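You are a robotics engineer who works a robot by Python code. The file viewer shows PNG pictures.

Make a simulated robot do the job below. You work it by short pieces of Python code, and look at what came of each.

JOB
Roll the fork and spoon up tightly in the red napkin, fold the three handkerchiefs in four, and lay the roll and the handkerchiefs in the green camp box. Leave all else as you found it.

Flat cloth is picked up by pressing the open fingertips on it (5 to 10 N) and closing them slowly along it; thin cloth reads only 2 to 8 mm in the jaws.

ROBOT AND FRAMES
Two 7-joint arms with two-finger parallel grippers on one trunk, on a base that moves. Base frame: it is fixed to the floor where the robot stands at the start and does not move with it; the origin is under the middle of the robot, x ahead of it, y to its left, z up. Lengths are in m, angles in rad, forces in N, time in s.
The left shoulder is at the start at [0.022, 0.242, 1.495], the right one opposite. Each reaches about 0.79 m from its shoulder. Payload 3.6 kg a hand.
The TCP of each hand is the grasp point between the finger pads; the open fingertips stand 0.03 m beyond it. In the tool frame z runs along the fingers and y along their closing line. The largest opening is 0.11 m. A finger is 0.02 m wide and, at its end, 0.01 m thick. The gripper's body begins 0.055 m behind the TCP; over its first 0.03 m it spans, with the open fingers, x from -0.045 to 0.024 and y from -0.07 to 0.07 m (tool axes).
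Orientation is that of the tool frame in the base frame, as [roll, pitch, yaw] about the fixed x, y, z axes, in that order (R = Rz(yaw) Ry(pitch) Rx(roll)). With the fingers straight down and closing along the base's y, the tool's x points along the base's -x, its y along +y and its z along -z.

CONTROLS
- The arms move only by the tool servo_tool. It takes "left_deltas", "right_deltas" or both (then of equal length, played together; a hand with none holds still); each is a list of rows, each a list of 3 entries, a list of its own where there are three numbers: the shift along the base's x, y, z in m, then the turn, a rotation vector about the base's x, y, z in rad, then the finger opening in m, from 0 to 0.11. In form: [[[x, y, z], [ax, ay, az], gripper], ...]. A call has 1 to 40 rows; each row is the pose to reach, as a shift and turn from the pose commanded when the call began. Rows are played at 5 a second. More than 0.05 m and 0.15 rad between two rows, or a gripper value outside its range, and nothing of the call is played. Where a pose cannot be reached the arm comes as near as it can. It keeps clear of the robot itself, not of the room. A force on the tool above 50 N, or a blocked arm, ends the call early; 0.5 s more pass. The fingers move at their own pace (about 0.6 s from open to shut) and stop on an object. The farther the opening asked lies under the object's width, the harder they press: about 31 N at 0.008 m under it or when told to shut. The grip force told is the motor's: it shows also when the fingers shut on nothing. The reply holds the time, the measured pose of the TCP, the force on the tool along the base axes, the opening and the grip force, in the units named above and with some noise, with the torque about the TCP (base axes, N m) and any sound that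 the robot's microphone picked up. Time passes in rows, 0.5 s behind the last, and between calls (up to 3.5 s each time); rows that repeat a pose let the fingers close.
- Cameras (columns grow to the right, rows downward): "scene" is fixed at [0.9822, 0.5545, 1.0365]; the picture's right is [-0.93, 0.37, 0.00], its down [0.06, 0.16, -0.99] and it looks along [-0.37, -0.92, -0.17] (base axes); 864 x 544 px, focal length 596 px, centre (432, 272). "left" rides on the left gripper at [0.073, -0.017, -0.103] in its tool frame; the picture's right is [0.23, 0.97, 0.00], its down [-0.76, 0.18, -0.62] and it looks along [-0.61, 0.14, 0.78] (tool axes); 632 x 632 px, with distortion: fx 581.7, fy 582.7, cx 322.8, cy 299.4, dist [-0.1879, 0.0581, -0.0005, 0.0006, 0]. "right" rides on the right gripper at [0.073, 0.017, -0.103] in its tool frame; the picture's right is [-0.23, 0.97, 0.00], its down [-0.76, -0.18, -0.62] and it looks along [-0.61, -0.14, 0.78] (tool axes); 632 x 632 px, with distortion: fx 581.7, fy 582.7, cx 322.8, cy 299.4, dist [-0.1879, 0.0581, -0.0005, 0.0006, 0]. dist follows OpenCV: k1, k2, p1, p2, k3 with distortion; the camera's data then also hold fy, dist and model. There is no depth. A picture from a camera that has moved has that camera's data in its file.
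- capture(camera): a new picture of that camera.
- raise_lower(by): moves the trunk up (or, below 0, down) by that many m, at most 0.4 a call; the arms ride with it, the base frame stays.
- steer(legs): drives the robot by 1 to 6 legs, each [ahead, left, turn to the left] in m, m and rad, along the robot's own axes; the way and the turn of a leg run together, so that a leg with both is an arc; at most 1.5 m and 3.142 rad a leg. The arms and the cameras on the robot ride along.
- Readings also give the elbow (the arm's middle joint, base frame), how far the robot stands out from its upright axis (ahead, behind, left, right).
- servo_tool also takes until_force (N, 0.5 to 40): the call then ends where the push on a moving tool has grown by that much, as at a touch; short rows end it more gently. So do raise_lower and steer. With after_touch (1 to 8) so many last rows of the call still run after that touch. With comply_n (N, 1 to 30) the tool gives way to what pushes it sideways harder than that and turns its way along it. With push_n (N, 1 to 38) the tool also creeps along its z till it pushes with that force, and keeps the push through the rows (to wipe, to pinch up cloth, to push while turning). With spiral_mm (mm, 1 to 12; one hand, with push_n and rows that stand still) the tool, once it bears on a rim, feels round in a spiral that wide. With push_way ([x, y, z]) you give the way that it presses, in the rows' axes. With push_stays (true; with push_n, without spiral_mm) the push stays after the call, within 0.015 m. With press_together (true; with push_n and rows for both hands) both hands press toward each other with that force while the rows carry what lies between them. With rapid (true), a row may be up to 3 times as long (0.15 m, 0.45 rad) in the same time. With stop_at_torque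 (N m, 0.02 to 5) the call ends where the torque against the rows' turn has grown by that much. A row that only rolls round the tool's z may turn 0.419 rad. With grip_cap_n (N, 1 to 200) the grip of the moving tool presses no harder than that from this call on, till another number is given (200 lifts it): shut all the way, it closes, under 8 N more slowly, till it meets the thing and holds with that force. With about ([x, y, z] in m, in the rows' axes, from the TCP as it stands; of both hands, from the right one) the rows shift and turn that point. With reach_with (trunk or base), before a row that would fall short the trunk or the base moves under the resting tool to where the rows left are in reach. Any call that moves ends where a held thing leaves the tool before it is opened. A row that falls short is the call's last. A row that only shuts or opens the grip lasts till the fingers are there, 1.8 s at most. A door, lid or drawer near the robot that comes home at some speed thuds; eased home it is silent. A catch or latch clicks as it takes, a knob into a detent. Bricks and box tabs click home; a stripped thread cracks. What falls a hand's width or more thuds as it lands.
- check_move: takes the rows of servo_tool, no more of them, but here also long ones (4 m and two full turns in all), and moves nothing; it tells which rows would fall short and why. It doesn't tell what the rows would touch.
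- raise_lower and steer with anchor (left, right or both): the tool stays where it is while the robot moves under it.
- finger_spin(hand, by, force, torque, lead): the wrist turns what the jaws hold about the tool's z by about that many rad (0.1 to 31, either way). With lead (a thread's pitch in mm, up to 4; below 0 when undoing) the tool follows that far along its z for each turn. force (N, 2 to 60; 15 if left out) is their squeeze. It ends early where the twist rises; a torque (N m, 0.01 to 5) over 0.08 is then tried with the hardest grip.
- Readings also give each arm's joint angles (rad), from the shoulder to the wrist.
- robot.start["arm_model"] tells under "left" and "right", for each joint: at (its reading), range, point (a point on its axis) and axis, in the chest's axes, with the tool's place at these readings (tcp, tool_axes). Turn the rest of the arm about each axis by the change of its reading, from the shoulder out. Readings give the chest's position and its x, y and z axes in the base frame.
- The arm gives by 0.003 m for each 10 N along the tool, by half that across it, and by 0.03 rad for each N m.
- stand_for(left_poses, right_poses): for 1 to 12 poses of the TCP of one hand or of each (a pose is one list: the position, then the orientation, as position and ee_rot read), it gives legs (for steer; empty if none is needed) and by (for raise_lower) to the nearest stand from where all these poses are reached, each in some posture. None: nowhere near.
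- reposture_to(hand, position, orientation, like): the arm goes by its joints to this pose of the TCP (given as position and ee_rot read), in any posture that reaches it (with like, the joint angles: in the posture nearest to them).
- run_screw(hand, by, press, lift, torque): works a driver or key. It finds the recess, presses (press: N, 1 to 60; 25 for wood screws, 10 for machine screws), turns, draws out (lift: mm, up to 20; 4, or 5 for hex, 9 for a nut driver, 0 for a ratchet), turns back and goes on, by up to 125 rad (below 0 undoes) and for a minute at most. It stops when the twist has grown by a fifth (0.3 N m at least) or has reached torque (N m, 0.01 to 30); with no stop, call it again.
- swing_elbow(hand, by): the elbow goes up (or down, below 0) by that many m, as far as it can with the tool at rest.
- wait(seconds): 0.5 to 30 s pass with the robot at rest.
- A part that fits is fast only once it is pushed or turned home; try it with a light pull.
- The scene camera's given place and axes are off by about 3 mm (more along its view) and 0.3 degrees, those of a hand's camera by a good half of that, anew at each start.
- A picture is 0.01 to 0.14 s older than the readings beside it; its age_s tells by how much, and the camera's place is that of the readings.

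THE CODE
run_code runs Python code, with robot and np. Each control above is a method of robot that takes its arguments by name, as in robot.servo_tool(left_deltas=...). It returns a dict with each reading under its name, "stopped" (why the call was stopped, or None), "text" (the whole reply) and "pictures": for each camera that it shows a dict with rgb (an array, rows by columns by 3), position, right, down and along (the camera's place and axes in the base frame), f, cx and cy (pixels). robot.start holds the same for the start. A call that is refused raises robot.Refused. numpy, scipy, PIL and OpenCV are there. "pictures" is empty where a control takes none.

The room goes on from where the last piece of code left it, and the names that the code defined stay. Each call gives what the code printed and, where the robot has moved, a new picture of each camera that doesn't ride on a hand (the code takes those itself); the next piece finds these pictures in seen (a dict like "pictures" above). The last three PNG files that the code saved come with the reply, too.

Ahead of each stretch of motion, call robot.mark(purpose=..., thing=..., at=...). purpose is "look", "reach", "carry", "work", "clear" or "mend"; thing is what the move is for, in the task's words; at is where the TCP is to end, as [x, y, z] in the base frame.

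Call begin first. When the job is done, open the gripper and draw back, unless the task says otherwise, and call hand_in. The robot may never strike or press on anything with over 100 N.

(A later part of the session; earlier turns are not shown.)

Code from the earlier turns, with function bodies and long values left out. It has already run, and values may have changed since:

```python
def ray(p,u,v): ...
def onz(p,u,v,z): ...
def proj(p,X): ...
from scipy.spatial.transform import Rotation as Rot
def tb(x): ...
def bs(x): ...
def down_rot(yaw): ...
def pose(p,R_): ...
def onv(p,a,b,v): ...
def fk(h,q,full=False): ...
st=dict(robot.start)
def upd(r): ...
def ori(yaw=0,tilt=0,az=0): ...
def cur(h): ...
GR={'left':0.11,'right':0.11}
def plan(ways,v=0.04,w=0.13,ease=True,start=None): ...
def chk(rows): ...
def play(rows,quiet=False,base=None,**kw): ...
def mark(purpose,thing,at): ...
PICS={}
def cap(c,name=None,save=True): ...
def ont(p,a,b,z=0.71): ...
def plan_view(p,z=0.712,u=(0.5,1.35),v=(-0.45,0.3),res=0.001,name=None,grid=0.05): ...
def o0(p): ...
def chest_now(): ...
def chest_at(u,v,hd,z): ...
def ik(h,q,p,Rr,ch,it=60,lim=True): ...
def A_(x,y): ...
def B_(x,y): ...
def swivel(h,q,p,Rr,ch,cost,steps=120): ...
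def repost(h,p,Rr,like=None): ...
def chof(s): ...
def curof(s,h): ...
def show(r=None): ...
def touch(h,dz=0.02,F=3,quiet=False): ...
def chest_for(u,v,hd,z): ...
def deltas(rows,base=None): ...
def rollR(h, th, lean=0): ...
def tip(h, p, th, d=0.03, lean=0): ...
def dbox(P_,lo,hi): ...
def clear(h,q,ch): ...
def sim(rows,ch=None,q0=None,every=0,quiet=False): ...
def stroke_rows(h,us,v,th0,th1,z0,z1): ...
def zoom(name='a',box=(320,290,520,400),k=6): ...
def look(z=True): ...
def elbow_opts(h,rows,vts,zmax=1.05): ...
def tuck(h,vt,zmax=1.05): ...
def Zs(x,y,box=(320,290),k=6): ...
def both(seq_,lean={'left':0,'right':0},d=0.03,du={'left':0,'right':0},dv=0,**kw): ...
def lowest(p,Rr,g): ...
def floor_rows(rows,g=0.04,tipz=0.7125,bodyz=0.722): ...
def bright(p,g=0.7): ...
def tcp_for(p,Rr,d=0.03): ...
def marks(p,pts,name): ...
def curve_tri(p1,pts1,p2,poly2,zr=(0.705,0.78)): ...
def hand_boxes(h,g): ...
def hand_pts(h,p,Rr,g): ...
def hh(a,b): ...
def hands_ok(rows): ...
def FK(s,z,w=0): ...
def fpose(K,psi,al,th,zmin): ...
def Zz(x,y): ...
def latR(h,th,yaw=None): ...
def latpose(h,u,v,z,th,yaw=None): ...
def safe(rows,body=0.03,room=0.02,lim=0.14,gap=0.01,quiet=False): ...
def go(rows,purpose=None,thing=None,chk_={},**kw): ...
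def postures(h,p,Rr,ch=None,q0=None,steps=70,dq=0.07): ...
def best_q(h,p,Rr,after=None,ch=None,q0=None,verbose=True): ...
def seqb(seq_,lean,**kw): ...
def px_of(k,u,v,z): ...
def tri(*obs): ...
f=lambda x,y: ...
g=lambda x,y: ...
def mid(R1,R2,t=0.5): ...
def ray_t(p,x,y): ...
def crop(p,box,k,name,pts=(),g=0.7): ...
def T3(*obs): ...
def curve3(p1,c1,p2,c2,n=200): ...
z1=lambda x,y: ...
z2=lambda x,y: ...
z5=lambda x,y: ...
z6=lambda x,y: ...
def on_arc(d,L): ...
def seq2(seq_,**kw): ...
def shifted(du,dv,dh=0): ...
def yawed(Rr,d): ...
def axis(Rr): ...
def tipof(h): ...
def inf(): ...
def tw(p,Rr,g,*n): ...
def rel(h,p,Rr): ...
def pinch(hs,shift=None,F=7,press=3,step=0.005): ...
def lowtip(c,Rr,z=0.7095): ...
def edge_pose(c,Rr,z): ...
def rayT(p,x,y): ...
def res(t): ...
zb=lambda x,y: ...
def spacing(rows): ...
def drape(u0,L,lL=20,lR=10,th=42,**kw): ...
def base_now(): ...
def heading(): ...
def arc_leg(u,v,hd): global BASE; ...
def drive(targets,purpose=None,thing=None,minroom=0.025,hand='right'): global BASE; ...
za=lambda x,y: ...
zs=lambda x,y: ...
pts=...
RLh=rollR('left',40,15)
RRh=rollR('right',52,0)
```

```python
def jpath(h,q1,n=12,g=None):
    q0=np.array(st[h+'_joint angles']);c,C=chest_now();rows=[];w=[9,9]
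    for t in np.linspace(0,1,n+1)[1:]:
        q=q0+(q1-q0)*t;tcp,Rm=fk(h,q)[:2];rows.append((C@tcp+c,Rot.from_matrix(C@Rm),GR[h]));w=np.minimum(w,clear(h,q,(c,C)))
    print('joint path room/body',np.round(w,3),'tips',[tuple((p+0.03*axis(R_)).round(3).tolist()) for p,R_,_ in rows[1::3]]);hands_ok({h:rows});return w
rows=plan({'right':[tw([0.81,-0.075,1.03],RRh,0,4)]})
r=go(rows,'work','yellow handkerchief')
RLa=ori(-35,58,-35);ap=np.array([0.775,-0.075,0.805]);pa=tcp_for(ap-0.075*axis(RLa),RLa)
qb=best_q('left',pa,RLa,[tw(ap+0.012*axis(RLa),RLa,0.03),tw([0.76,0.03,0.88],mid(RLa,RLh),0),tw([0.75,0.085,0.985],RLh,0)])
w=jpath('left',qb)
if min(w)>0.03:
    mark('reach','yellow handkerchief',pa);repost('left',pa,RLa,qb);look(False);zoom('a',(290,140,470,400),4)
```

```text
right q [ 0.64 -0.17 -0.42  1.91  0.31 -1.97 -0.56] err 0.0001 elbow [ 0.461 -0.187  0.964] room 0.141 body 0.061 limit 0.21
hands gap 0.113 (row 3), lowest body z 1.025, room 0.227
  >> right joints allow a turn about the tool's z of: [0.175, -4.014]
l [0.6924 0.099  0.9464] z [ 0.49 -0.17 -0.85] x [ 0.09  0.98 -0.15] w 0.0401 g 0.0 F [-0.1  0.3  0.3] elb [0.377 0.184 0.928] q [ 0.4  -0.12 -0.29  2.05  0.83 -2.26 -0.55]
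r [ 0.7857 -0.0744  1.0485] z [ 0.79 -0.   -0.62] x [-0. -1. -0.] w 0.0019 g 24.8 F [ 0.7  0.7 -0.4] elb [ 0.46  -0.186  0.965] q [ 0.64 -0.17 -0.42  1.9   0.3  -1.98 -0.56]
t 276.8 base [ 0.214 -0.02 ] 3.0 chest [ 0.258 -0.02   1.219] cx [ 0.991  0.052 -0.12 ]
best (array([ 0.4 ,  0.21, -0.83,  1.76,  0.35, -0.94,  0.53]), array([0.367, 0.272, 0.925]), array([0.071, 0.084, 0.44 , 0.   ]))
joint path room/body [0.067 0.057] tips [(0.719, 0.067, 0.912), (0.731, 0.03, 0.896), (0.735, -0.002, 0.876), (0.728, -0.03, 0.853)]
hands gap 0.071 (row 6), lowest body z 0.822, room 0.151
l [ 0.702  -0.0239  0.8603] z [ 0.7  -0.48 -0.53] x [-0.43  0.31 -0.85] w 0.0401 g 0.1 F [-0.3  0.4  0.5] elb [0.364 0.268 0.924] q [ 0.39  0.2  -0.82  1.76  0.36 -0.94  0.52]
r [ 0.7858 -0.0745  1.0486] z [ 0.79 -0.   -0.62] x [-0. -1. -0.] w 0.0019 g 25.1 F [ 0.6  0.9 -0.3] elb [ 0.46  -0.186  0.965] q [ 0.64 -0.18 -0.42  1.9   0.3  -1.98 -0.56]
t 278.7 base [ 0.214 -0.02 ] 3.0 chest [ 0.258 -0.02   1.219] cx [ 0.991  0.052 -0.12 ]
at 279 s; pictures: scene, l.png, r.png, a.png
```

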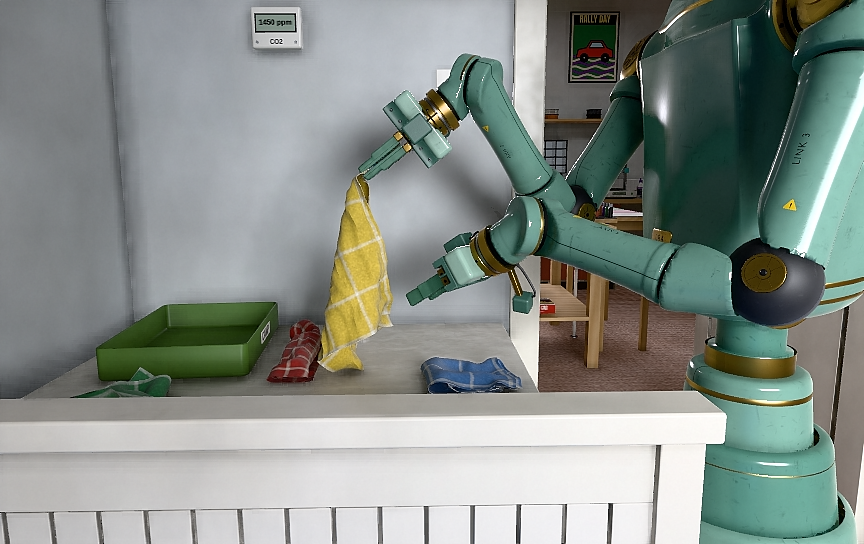

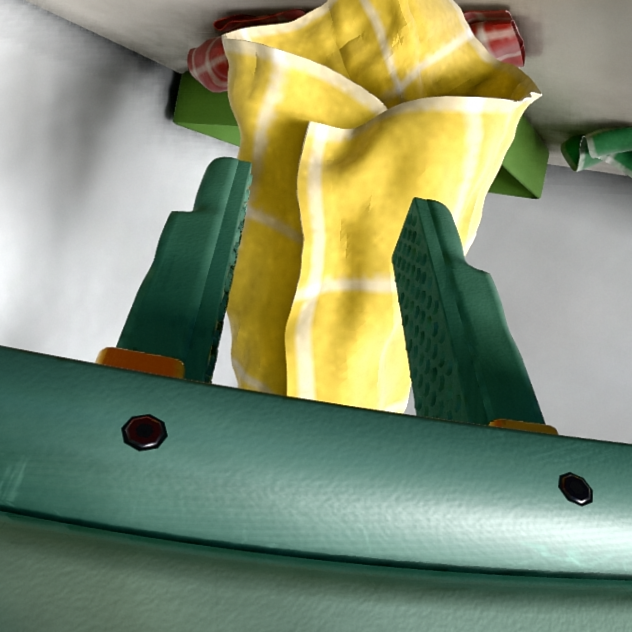

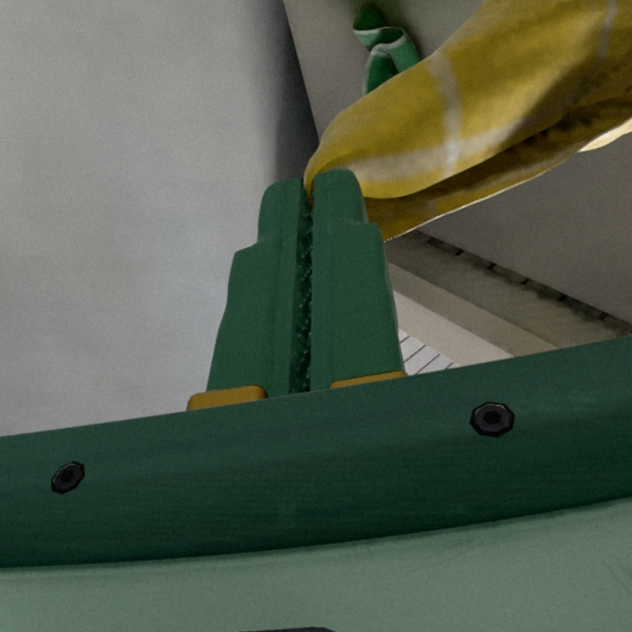

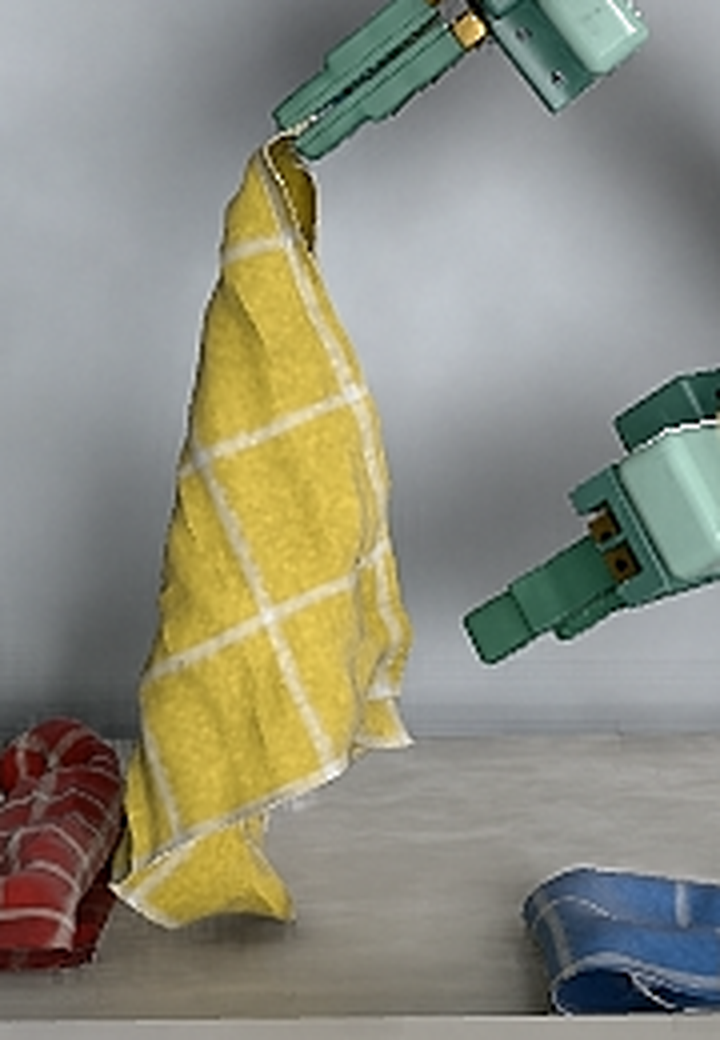

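```python
PICS['y4l']=PICS['l'];PICS['y4s']=PICS['sz'];print(tb(PICS['l']['position']).round(3))
zs=lambda x,y:(290+x/4-.37,140+y/4-.37)
for n,a,b in [('left corner',(309,121),(400,696)),('right corner',(222,36),(412,741)),('side stripe',(311,291),(381,560)),('bottom stripe',(520,105),(335,765))]:
    print(n,T3(('y4l',*a),('y4s',*zs(*b))))
crop('l',(200,0,560,330),3,'o1',g=1.5);crop('sz',(350,265,410,345),13,'o2',g=1.1);
```

```text
[0.589 0.035 0.853]
left corner (array([ 0.7727, -0.0756,  0.8095]), [0.0021, 0.0021])
right corner (array([ 0.7706, -0.1235,  0.7779]), [0.0014, 0.0014])
side stripe (array([ 0.7784, -0.0653,  0.8684]), [0.0035, 0.0035])
bottom stripe (array([ 0.7934, -0.0078,  0.7953]), [0.0026, 0.0026])
at 279 s; pictures: o1.png, o2.png
```

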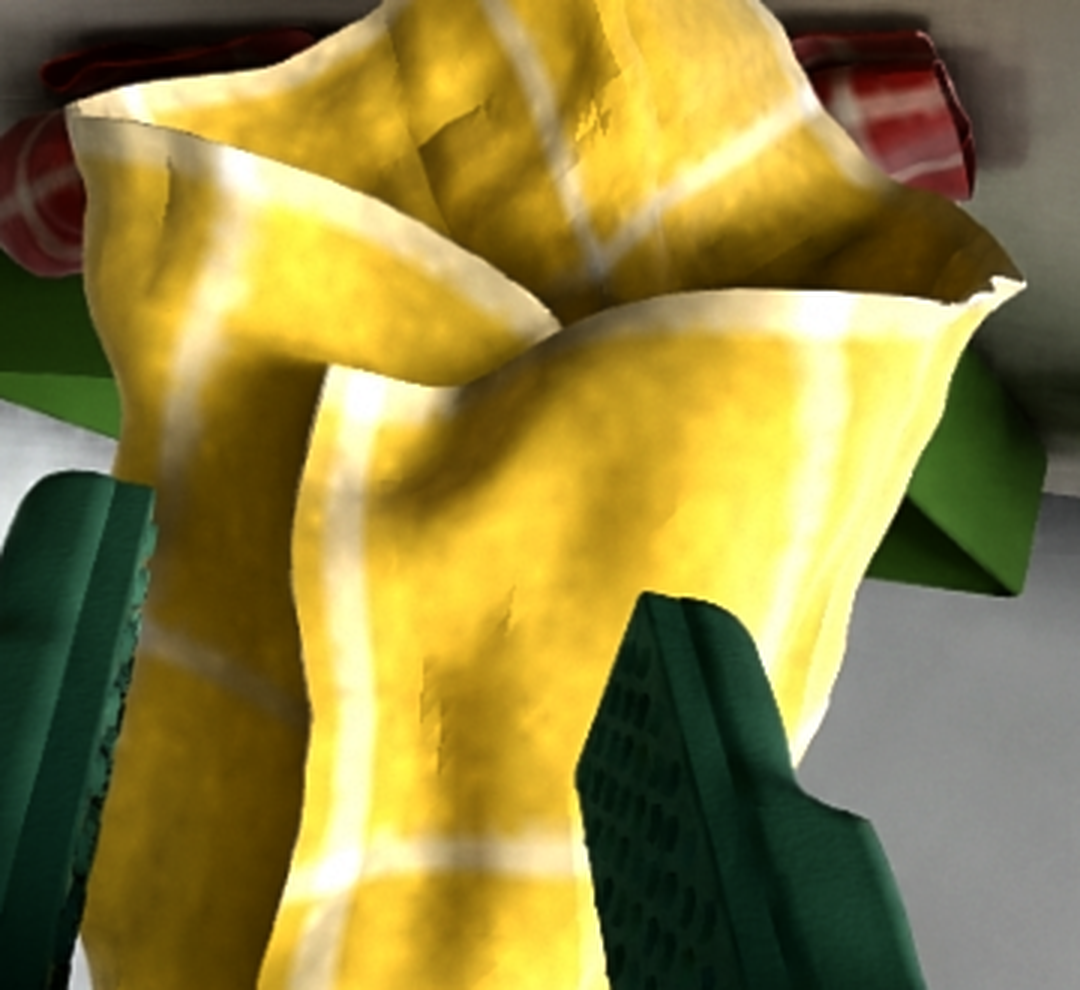

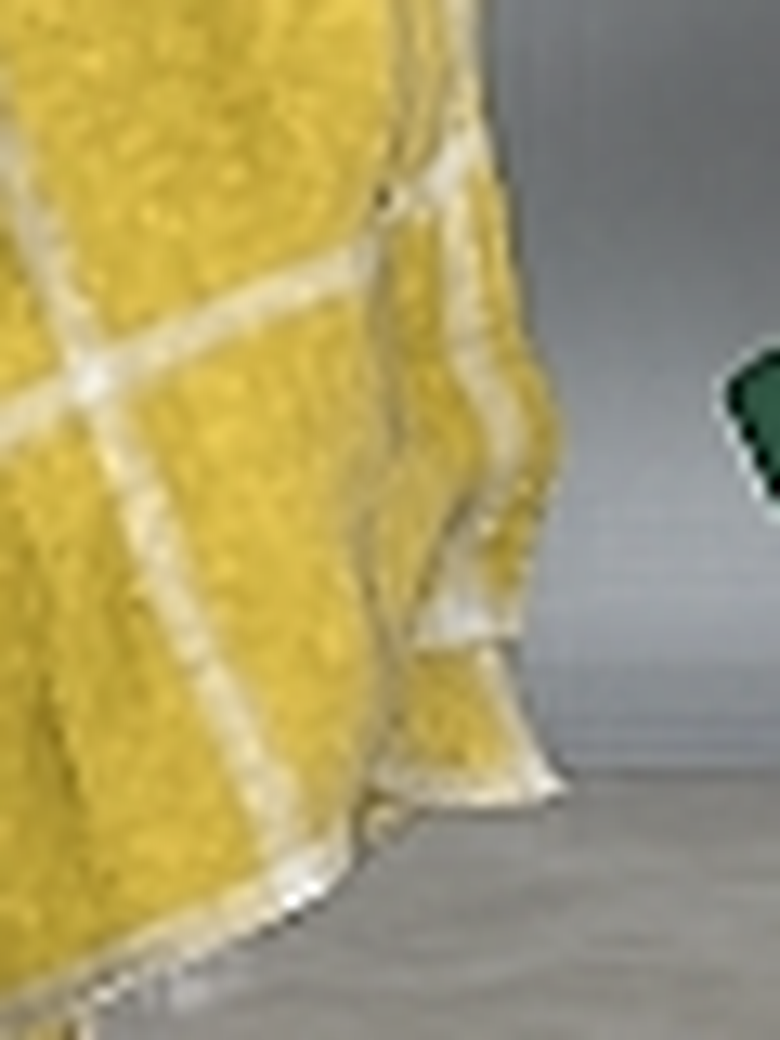

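```python
for yw in (-15,-25,-35):
    RRy=yawed(rollR('right',50,0),yw);rows=plan({'right':[tw([0.81,-0.085,1.03],RRy,0)]});sim(rows,quiet=True);print('R',yw,inf());chk(rows)
for az in (-25,-15,-5):
  for tl_ in (58,68):
    RLa=ori(az,tl_,az);ap=np.array([0.772,-0.07,0.815])
    rows=plan({'left':[tw(ap-0.05*axis(RLa),RLa,0.04),tw(ap+0.025*axis(RLa),RLa,0.04)]});sim(rows,quiet=True);print('L',az,tl_,inf(),lowest(*rows['left'][-1]))
```

```text
R -15 {'right': [0.0, 0.147, 0.044, 0.12]}
3 rows: every row is in reach
R -25 {'right': [0.0, 0.148, 0.035, 0.04]}
4 rows: every row is in reach
R -35 {'right': [0.0024, 0.149, 0.032, 0.0]}
5 rows: every row is in reach
L -25 58 {'left': [0.0, 0.068, 0.057, 0.32]} (np.float64(0.7933), np.float64(0.7848))
L -25 68 {'left': [0.0, 0.066, 0.042, 0.28]} (np.float64(0.7964), np.float64(0.7625))
L -15 58 {'left': [0.0, 0.069, 0.018, 0.21]} (np.float64(0.7933), np.float64(0.7848))
L -15 68 {'left': [0.0001, 0.069, 0.001, 0.16]} (np.float64(0.7964), np.float64(0.7625))
L -5 58 {'left': [0.0001, 0.069, -0.025, 0.1]} (np.float64(0.7933), np.float64(0.7848))
L -5 68 {'left': [0.0001, 0.07, -0.039, 0.07]} (np.float64(0.7964), np.float64(0.7625))
at 279 s; pictures: scene
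```

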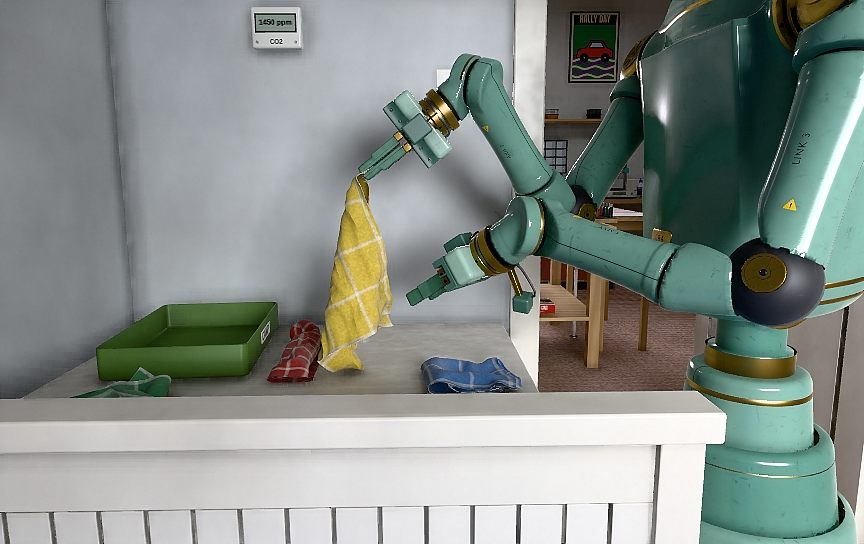

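```python
for yw,th,tv in ((-30,50,-0.085),(-40,45,-0.09),(-50,42,-0.09),(-40,45,-0.12),(-55,40,-0.12)):
    RRy=yawed(rollR('right',th,0),yw);pr=tcp_for([0.81,tv,1.03],RRy)
    print(yw,th,tv,end=' ');qb=best_q('right',pr,RRy)
    if qb is not None:
        jpath('right',qb)
        print('   ',robot.check_move(**deltas(plan({'right':[(pr,RRy,0)]})))['text'])
```

```text
-30 50 -0.085 best (array([ 0.89, -0.11, -0.69,  1.62,  0.55, -2.52,  0.43]), array([ 0.519, -0.194,  1.013]), array([0.127, 0.089, 0.288, 0.   ]))
joint path room/body [0.127 0.063] tips [(0.808, -0.069, 1.025), (0.807, -0.067, 1.022), (0.807, -0.072, 1.022), (0.809, -0.081, 1.027)]
hands gap 0.093 (row 5), lowest body z 1.025, room 0.245
    every row is in reach
-40 45 -0.09 best (array([ 0.93, -0.23, -0.58,  1.47,  0.58, -2.67,  0.59]), array([ 0.52 , -0.163,  1.028]), array([0.141, 0.075, 0.176, 0.   ]))
joint path room/body [0.141 0.062] tips [(0.809, -0.071, 1.021), (0.809, -0.071, 1.014), (0.808, -0.077, 1.015), (0.809, -0.086, 1.025)]
hands gap 0.094 (row 3), lowest body z 1.024, room 0.245
    every row is in reach
-50 42 -0.09 best (array([ 0.98, -0.32, -0.47,  1.31,  0.55, -2.76,  0.75]), array([ 0.523, -0.136,  1.047]), array([0.148, 0.064, 0.078, 0.   ]))
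joint path room/body [0.142 0.061] tips [(0.812, -0.073, 1.018), (0.812, -0.075, 1.009), (0.811, -0.08, 1.011), (0.81, -0.087, 1.023)]
hands gap 0.096 (row 1), lowest body z 1.023, room 0.245
    every row is in reach
-40 45 -0.12 best (array([ 0.88, -0.19, -0.51,  1.56,  0.52, -2.64,  0.48]), array([ 0.514, -0.174,  1.015]), array([0.137, 0.078, 0.209, 0.   ]))
joint path room/body [0.137 0.062] tips [(0.81, -0.078, 1.022), (0.81, -0.087, 1.016), (0.809, -0.1, 1.017), (0.81, -0.115, 1.026)]
hands gap 0.097 (row 1), lowest body z 1.024, room 0.242
    every row is in reach
-55 40 -0.12 best (array([ 0.97, -0.33, -0.36,  1.33,  0.52, -2.79,  0.76]), array([ 0.523, -0.138,  1.046]), array([0.148, 0.065, 0.069, 0.   ]))
joint path room/body [0.142 0.061] tips [(0.813, -0.081, 1.018), (0.814, -0.092, 1.009), (0.813, -0.104, 1.011), (0.811, -0.116, 1.024)]
hands gap 0.098 (row 0), lowest body z 1.023, room 0.242
    every row is in reach
at 279 s; pictures: scene
```

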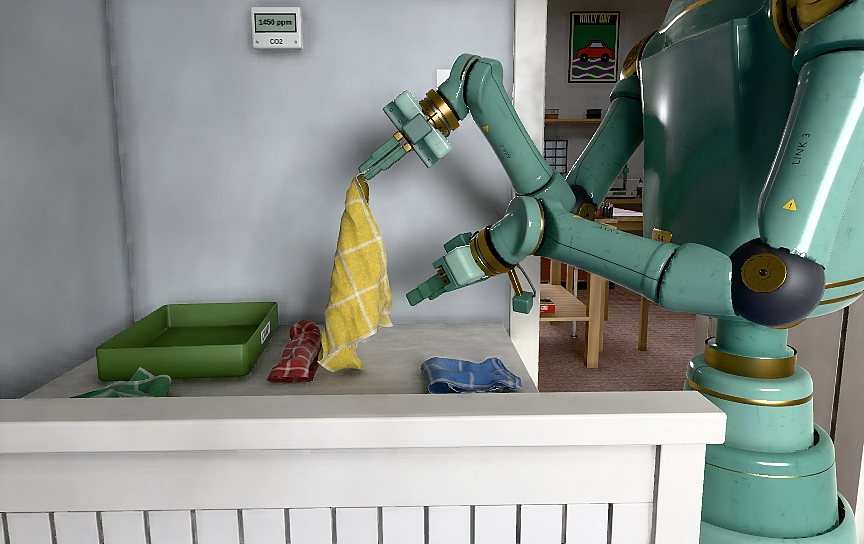

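```python
RRy=yawed(rollR('right',47,0),-40);pr=tcp_for([0.815,-0.09,1.04],RRy);qb=best_q('right',pr,RRy);w=jpath('right',qb)
mark('work','yellow handkerchief',pr);repost('right',pr,RRy,qb)
```

```text
best (array([ 0.96, -0.21, -0.6 ,  1.46,  0.59, -2.68,  0.61]), array([ 0.527, -0.166,  1.034]), array([0.139, 0.079, 0.186, 0.   ]))
joint path room/body [0.139 0.063] tips [(0.81, -0.07, 1.022), (0.81, -0.07, 1.018), (0.811, -0.076, 1.021), (0.814, -0.086, 1.034)]
hands gap 0.096 (row 2), lowest body z 1.025, room 0.246
l [ 0.7022 -0.024   0.8606] z [ 0.7  -0.48 -0.53] x [-0.43  0.31 -0.85] w 0.0401 g 0.0 F [0.2 0.5 0.5] elb [0.365 0.269 0.924] q [ 0.39  0.2  -0.82  1.76  0.36 -0.94  0.51]
r [ 0.7985 -0.0761  1.0595] z [ 0.56 -0.47 -0.68] x [-0.64 -0.77 -0.  ] w 0.0019 g 25.2 F [ 0.4  0.7 -0.1] elb [ 0.525 -0.165  1.033] q [ 0.96 -0.22 -0.6   1.46  0.57 -2.66  0.59]
t 280.6 base [ 0.214 -0.02 ] 3.0 chest [ 0.258 -0.02   1.219] cx [ 0.991  0.052 -0.12 ]
at 281 s; pictures: scene
```

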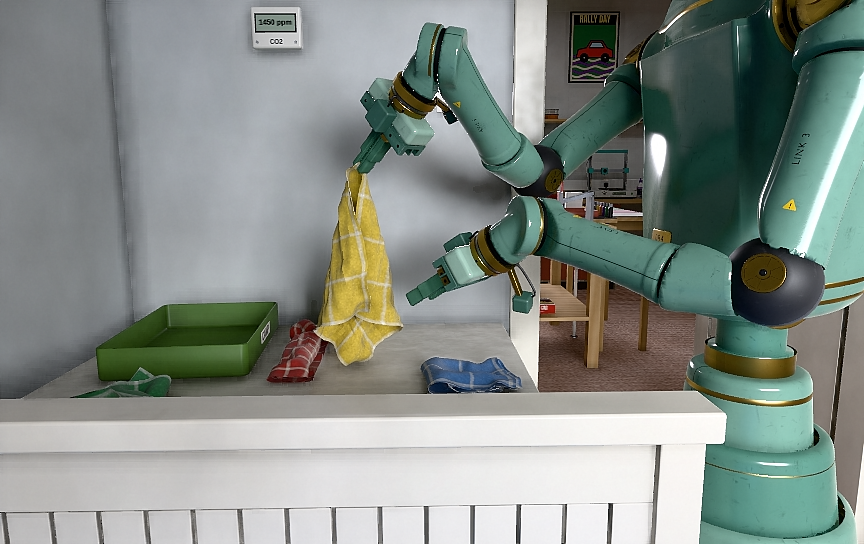

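```python
cap('left','l');zoom('a',(290,140,470,400),4);PICS['y5l']=PICS['l'];PICS['y5s']=PICS['sz'];crop('l',(170,0,560,330),2.7,'o1',g=1.5);
```

```text
at 282 s; pictures: l.png, a.png, o1.png
```

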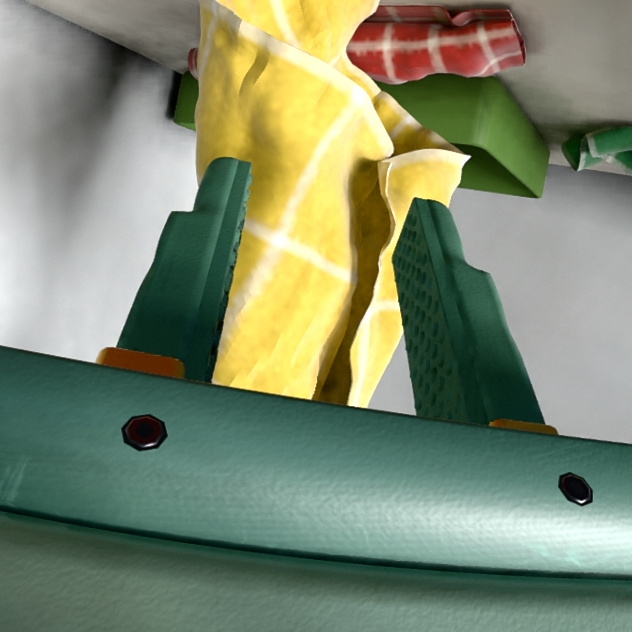

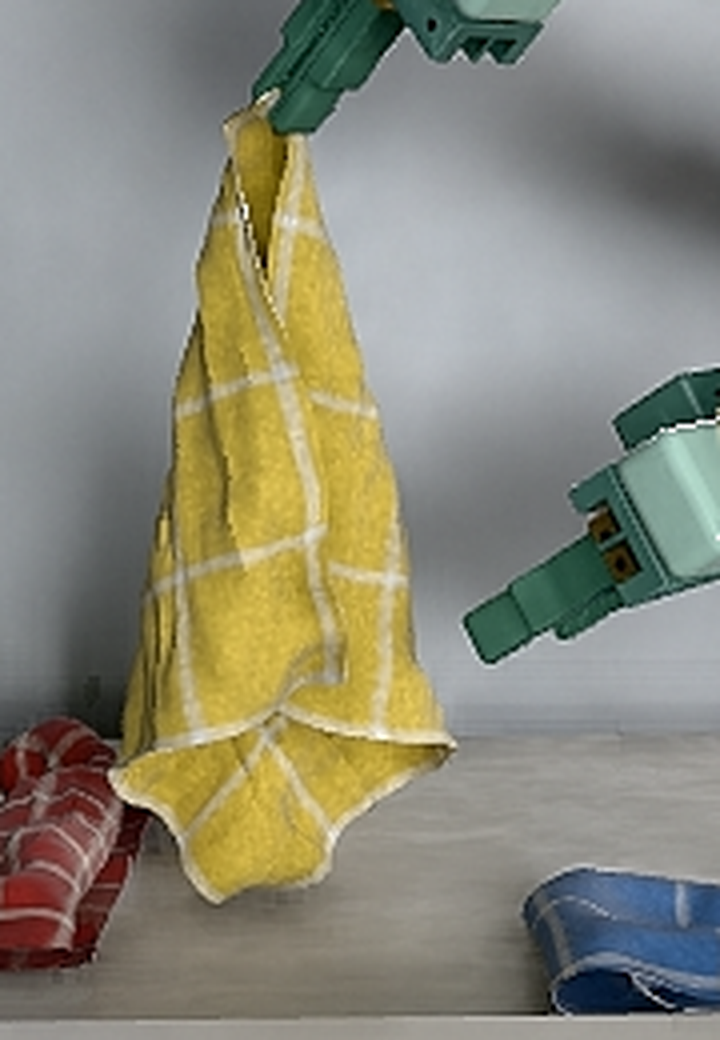

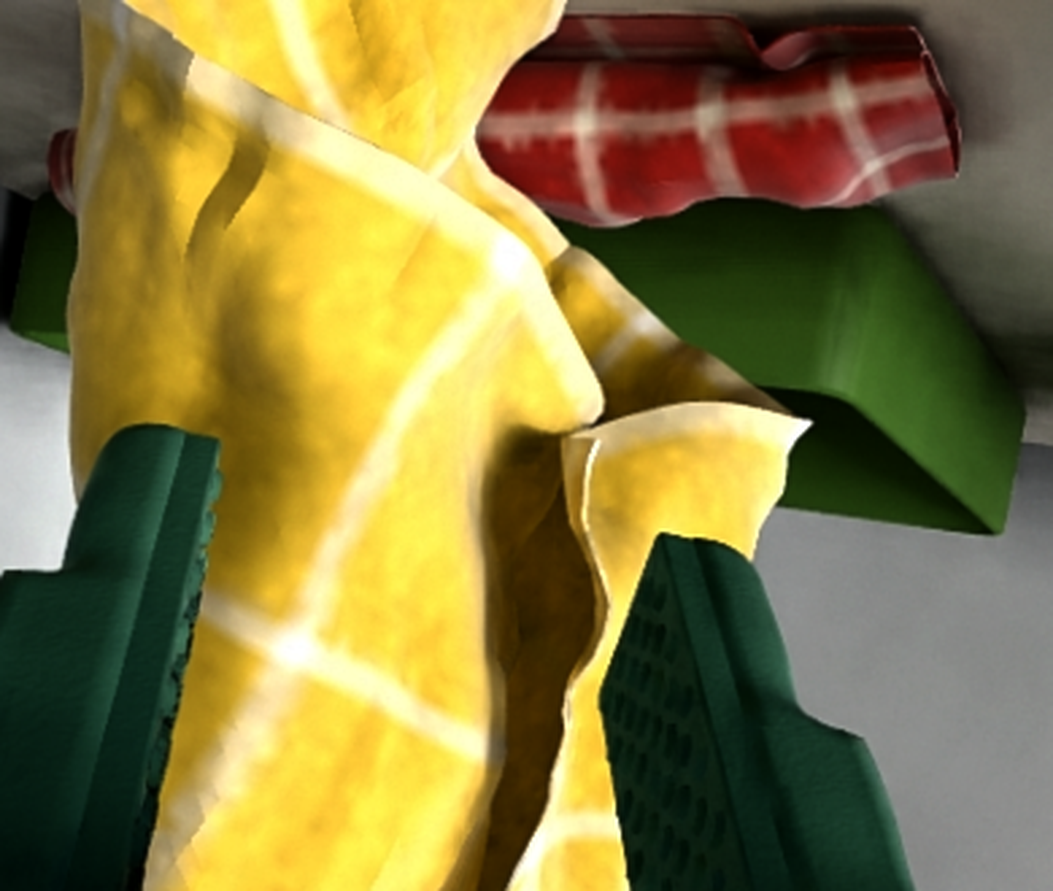

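```python
cap('left','l');cap('scene','sz',False);PICS['y6l']=PICS['l'];PICS['y6s']=PICS['sz'];crop('l',(280,60,500,330),4,'o1',g=1.5);crop('sz',(345,265,410,345),12,'o2',g=1.1);
```

```text
at 284 s; pictures: l.png, o1.png, o2.png
```

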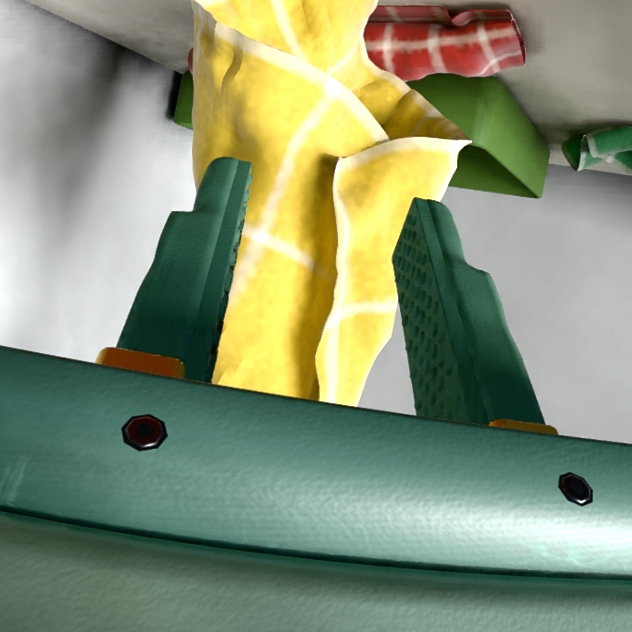

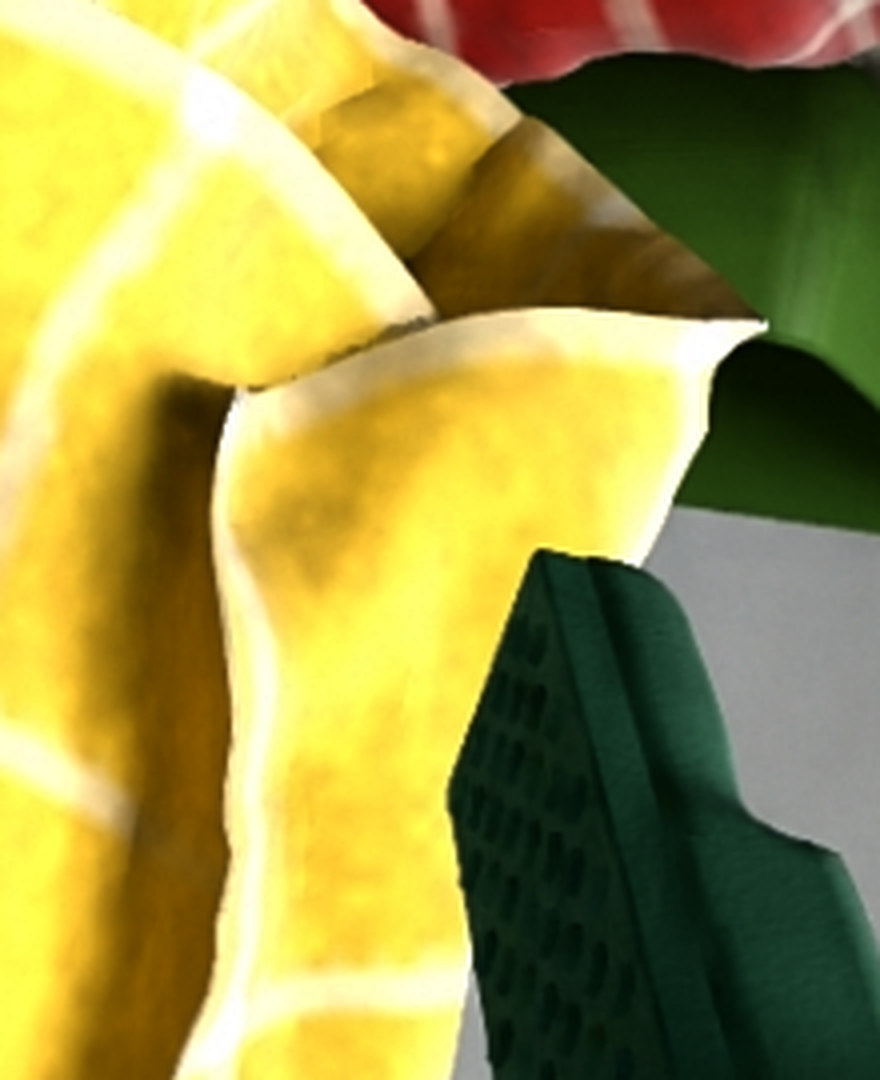

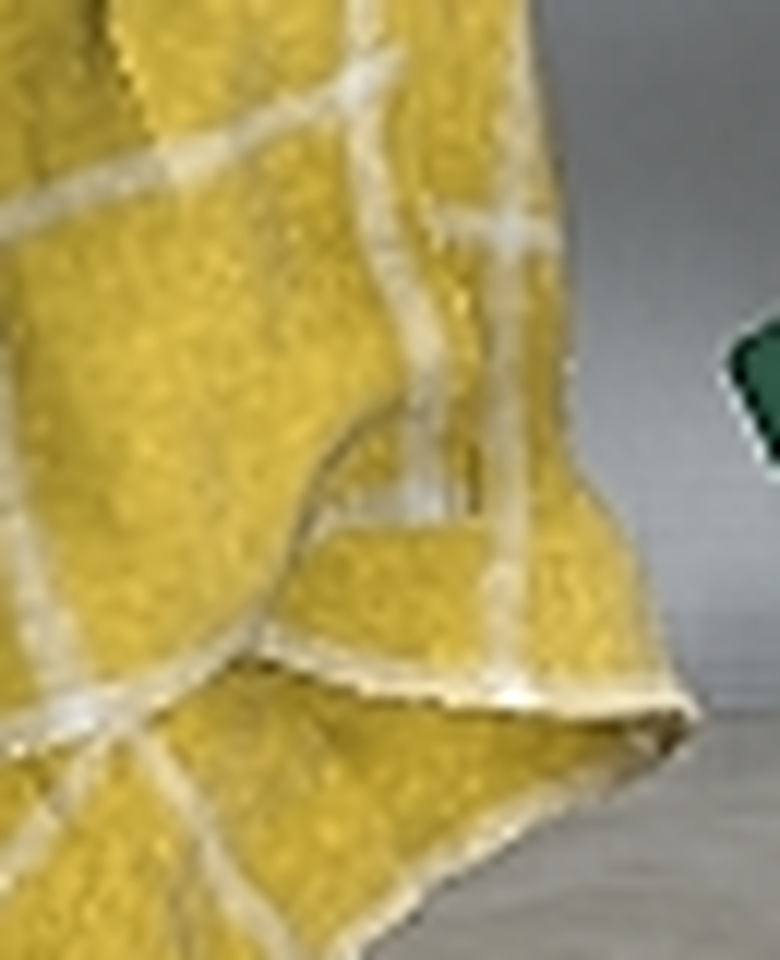

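```python
za=lambda x,y:(280+x/4-.37,60+y/4-.37); zs=lambda x,y:(345+x/12-.46,265+y/12-.46)
c6=T3(('y6l',*za(240,388)),('y6s',*zs(472,518)));print(c6)
RLa=ori(-32,63,-32);c=c6[0]+[0.003,0.004,-0.02]
rows=plan({'right':[(cur('right')[0]-[0,0,0.02],None,0,4)],'left':[tw(c-0.045*axis(RLa)+[0,0,0.004],RLa,0.034)]})
r=go(rows,'reach','yellow handkerchief')
```

```text
(array([ 0.781 , -0.0658,  0.8212]), [0.0014, 0.0014])
right q [ 0.93 -0.18 -0.64  1.45  0.56 -2.61  0.6 ] err 0.0000 elbow [ 0.523 -0.174  1.025] room 0.136 body 0.079 limit 0.19
left q [ 0.38  0.14 -0.79  1.6   0.19 -0.71  0.5 ] err 0.0000 elbow [0.364 0.252 0.921] room 0.066 body 0.091 limit 0.55
hands gap 0.114 (row 3), lowest body z 0.789, room 0.153
  >> left joints allow a turn about the tool's z of: [5.76, -0.873]
  >> right joints allow a turn about the tool's z of: [1.396, -4.189]
l [ 0.7271 -0.0262  0.8389] z [ 0.75 -0.48 -0.45] x [-0.39  0.23 -0.89] w 0.0342 g 0.1 F [0.1 0.4 0.5] elb [0.363 0.252 0.921] q [ 0.38  0.15 -0.79  1.6   0.19 -0.7   0.5 ]
r [ 0.7985 -0.076   1.0402] z [ 0.56 -0.47 -0.68] x [-0.64 -0.77 -0.  ] w 0.0019 g 25.3 F [ 0.8  0.8 -0.1] elb [ 0.522 -0.172  1.025] q [ 0.93 -0.19 -0.63  1.46  0.55 -2.6   0.59]
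t 285.4 base [ 0.214 -0.02 ] 3.0 chest [ 0.258 -0.02   1.219] cx [ 0.991  0.052 -0.12 ]
at 285 s; pictures: scene
```

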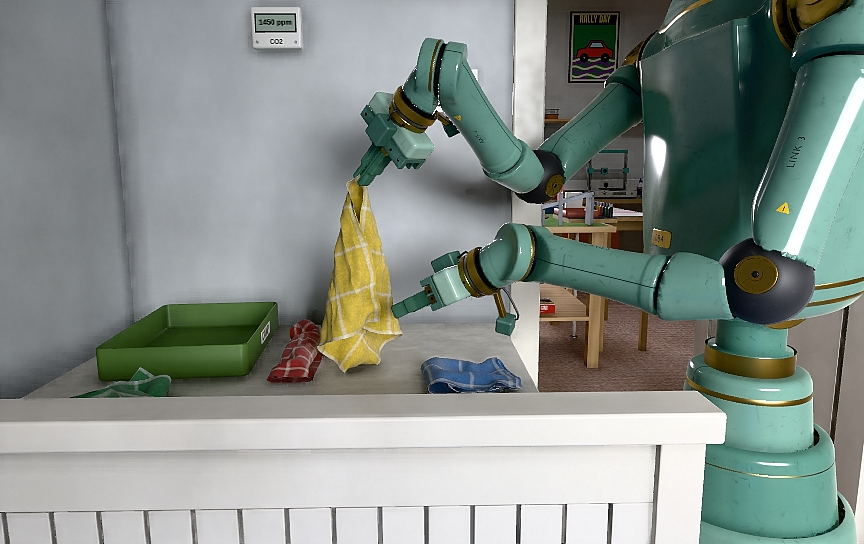

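```python
cap('left','l');cap('scene','sz',False);PICS['y7l']=PICS['l'];PICS['y7s']=PICS['sz'];crop('l',(240,40,480,330),4,'o1',g=1.5);crop('sz',(345,275,420,355),12,'o2',g=1.1);
```

```text
at 286 s; pictures: l.png, o1.png, o2.png
```

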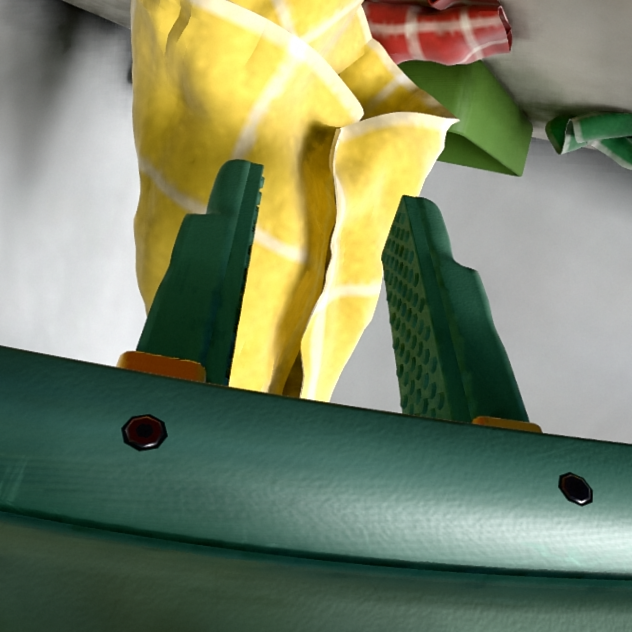

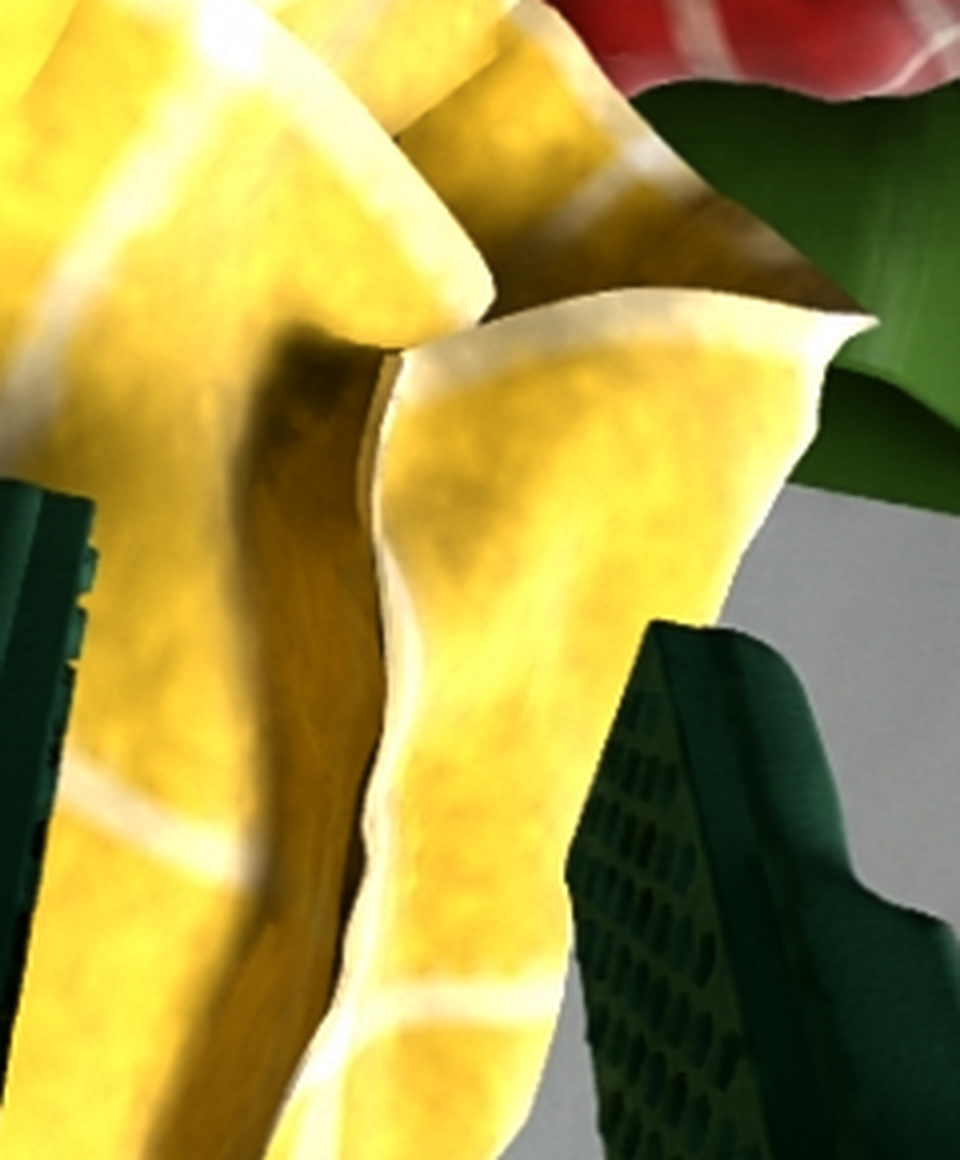

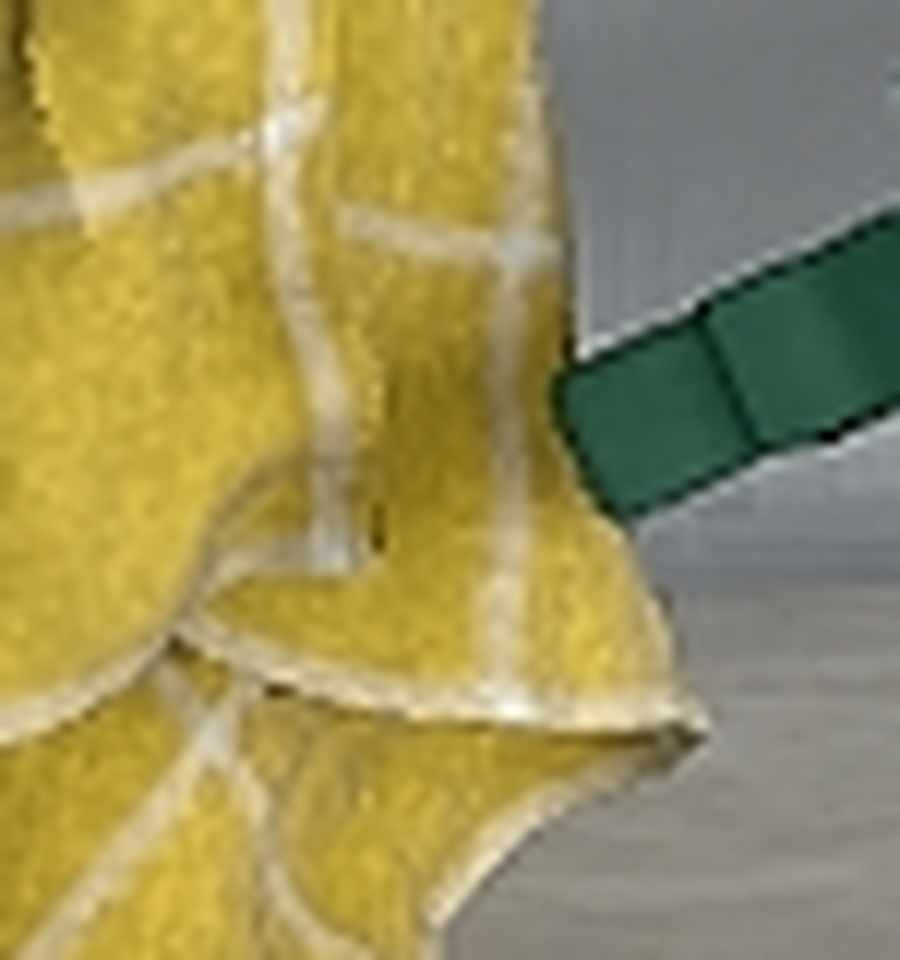

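```python
show()
```

```text
l [ 0.7271 -0.0262  0.8389] z [ 0.75 -0.48 -0.45] x [-0.39  0.23 -0.89] w 0.0342 g 0.1 F [0.1 0.4 0.5] elb [0.363 0.252 0.921] q [ 0.38  0.15 -0.79  1.6   0.19 -0.7   0.5 ]
r [ 0.7985 -0.076   1.0402] z [ 0.56 -0.47 -0.68] x [-0.64 -0.77 -0.  ] w 0.0019 g 25.3 F [ 0.8  0.8 -0.1] elb [ 0.522 -0.172  1.025] q [ 0.93 -0.19 -0.63  1.46  0.55 -2.6   0.59]
t 285.4 base [ 0.214 -0.02 ] 3.0 chest [ 0.258 -0.02   1.219] cx [ 0.991  0.052 -0.12 ]
at 286 s; pictures: none, as the robot has not moved
```

```python
cap('left','y8l');cap('scene','y8s',save=False);cap('right','y8r')
crop('y8s',(300,150,520,400),4,'a')
print(T3((PICS['y7l'],340,128),(PICS['y7s'],376,323)))
```

```text
(array([ 0.7933, -0.0592,  0.7982]), [0.0022, 0.0022])
at 286 s; pictures: y8l.png, y8r.png, a.png
```

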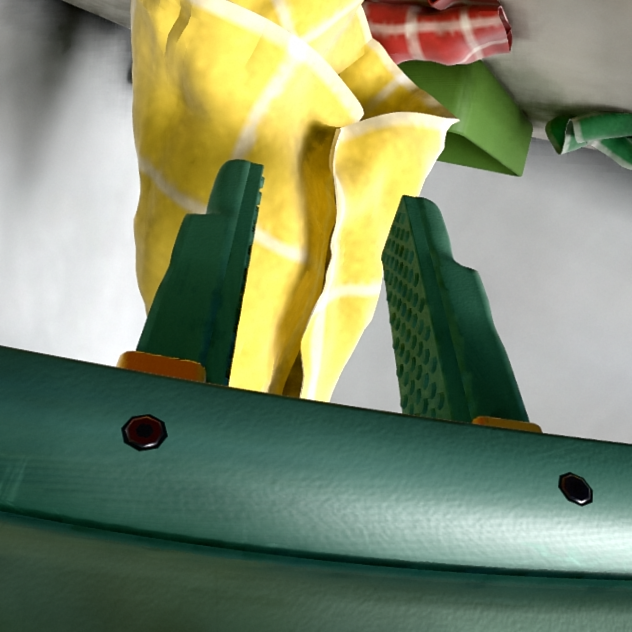

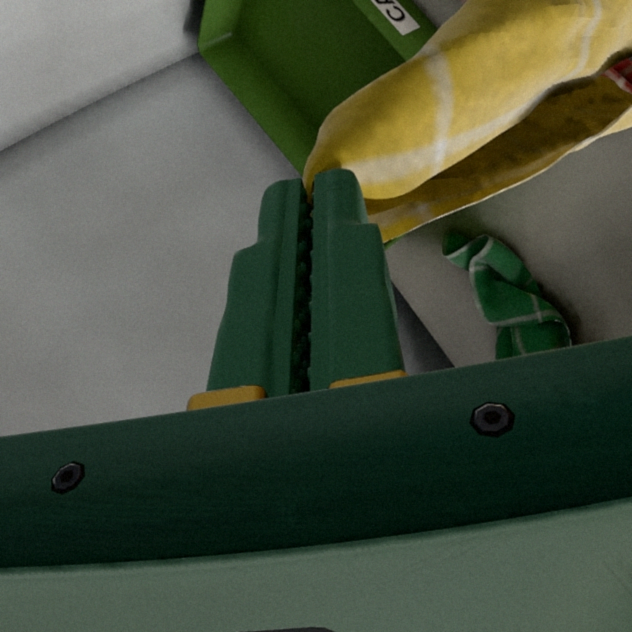

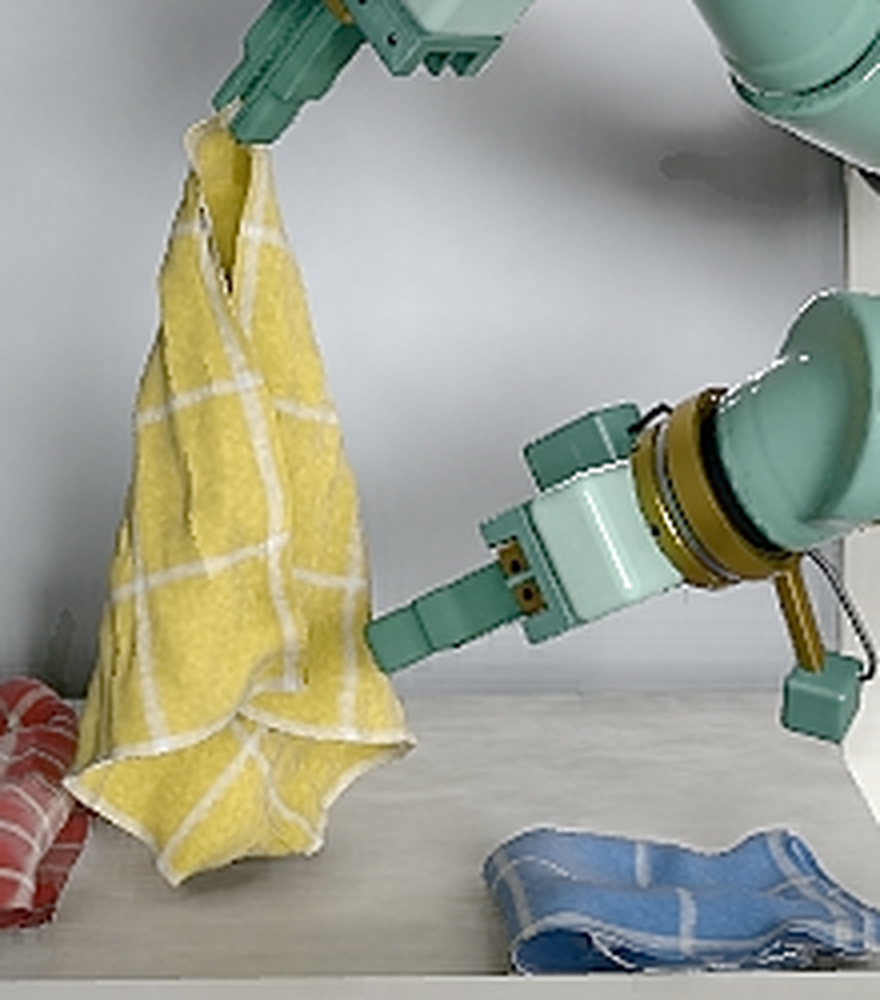

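```python
crop('y8l',(230,30,480,330),3.5,'a',g=1.0)
crop('y8s',(340,280,420,380),10,'b',g=1.0)
print(T3((PICS['y8l'],458,120),(PICS['y8s'],403,336)))
print(T3((PICS['y8l'],338,128),(PICS['y8s'],375.5,322.5)))
print(T3((PICS['y8l'],362,118),(PICS['y8s'],360,328)))
print(T3((PICS['y8l'],328,285),(PICS['y8s'],371.5,285)))
```

```text
(array([ 0.75  , -0.0095,  0.7934]), [0.0049, 0.0049])
(array([ 0.7955, -0.063 ,  0.7981]), [0.0019, 0.0019])
(array([ 0.8201, -0.0641,  0.7897]), [0.0025, 0.0025])
(array([ 0.8012, -0.0572,  0.8563]), [0.0022, 0.0022])
at 286 s; pictures: a.png, b.png
```

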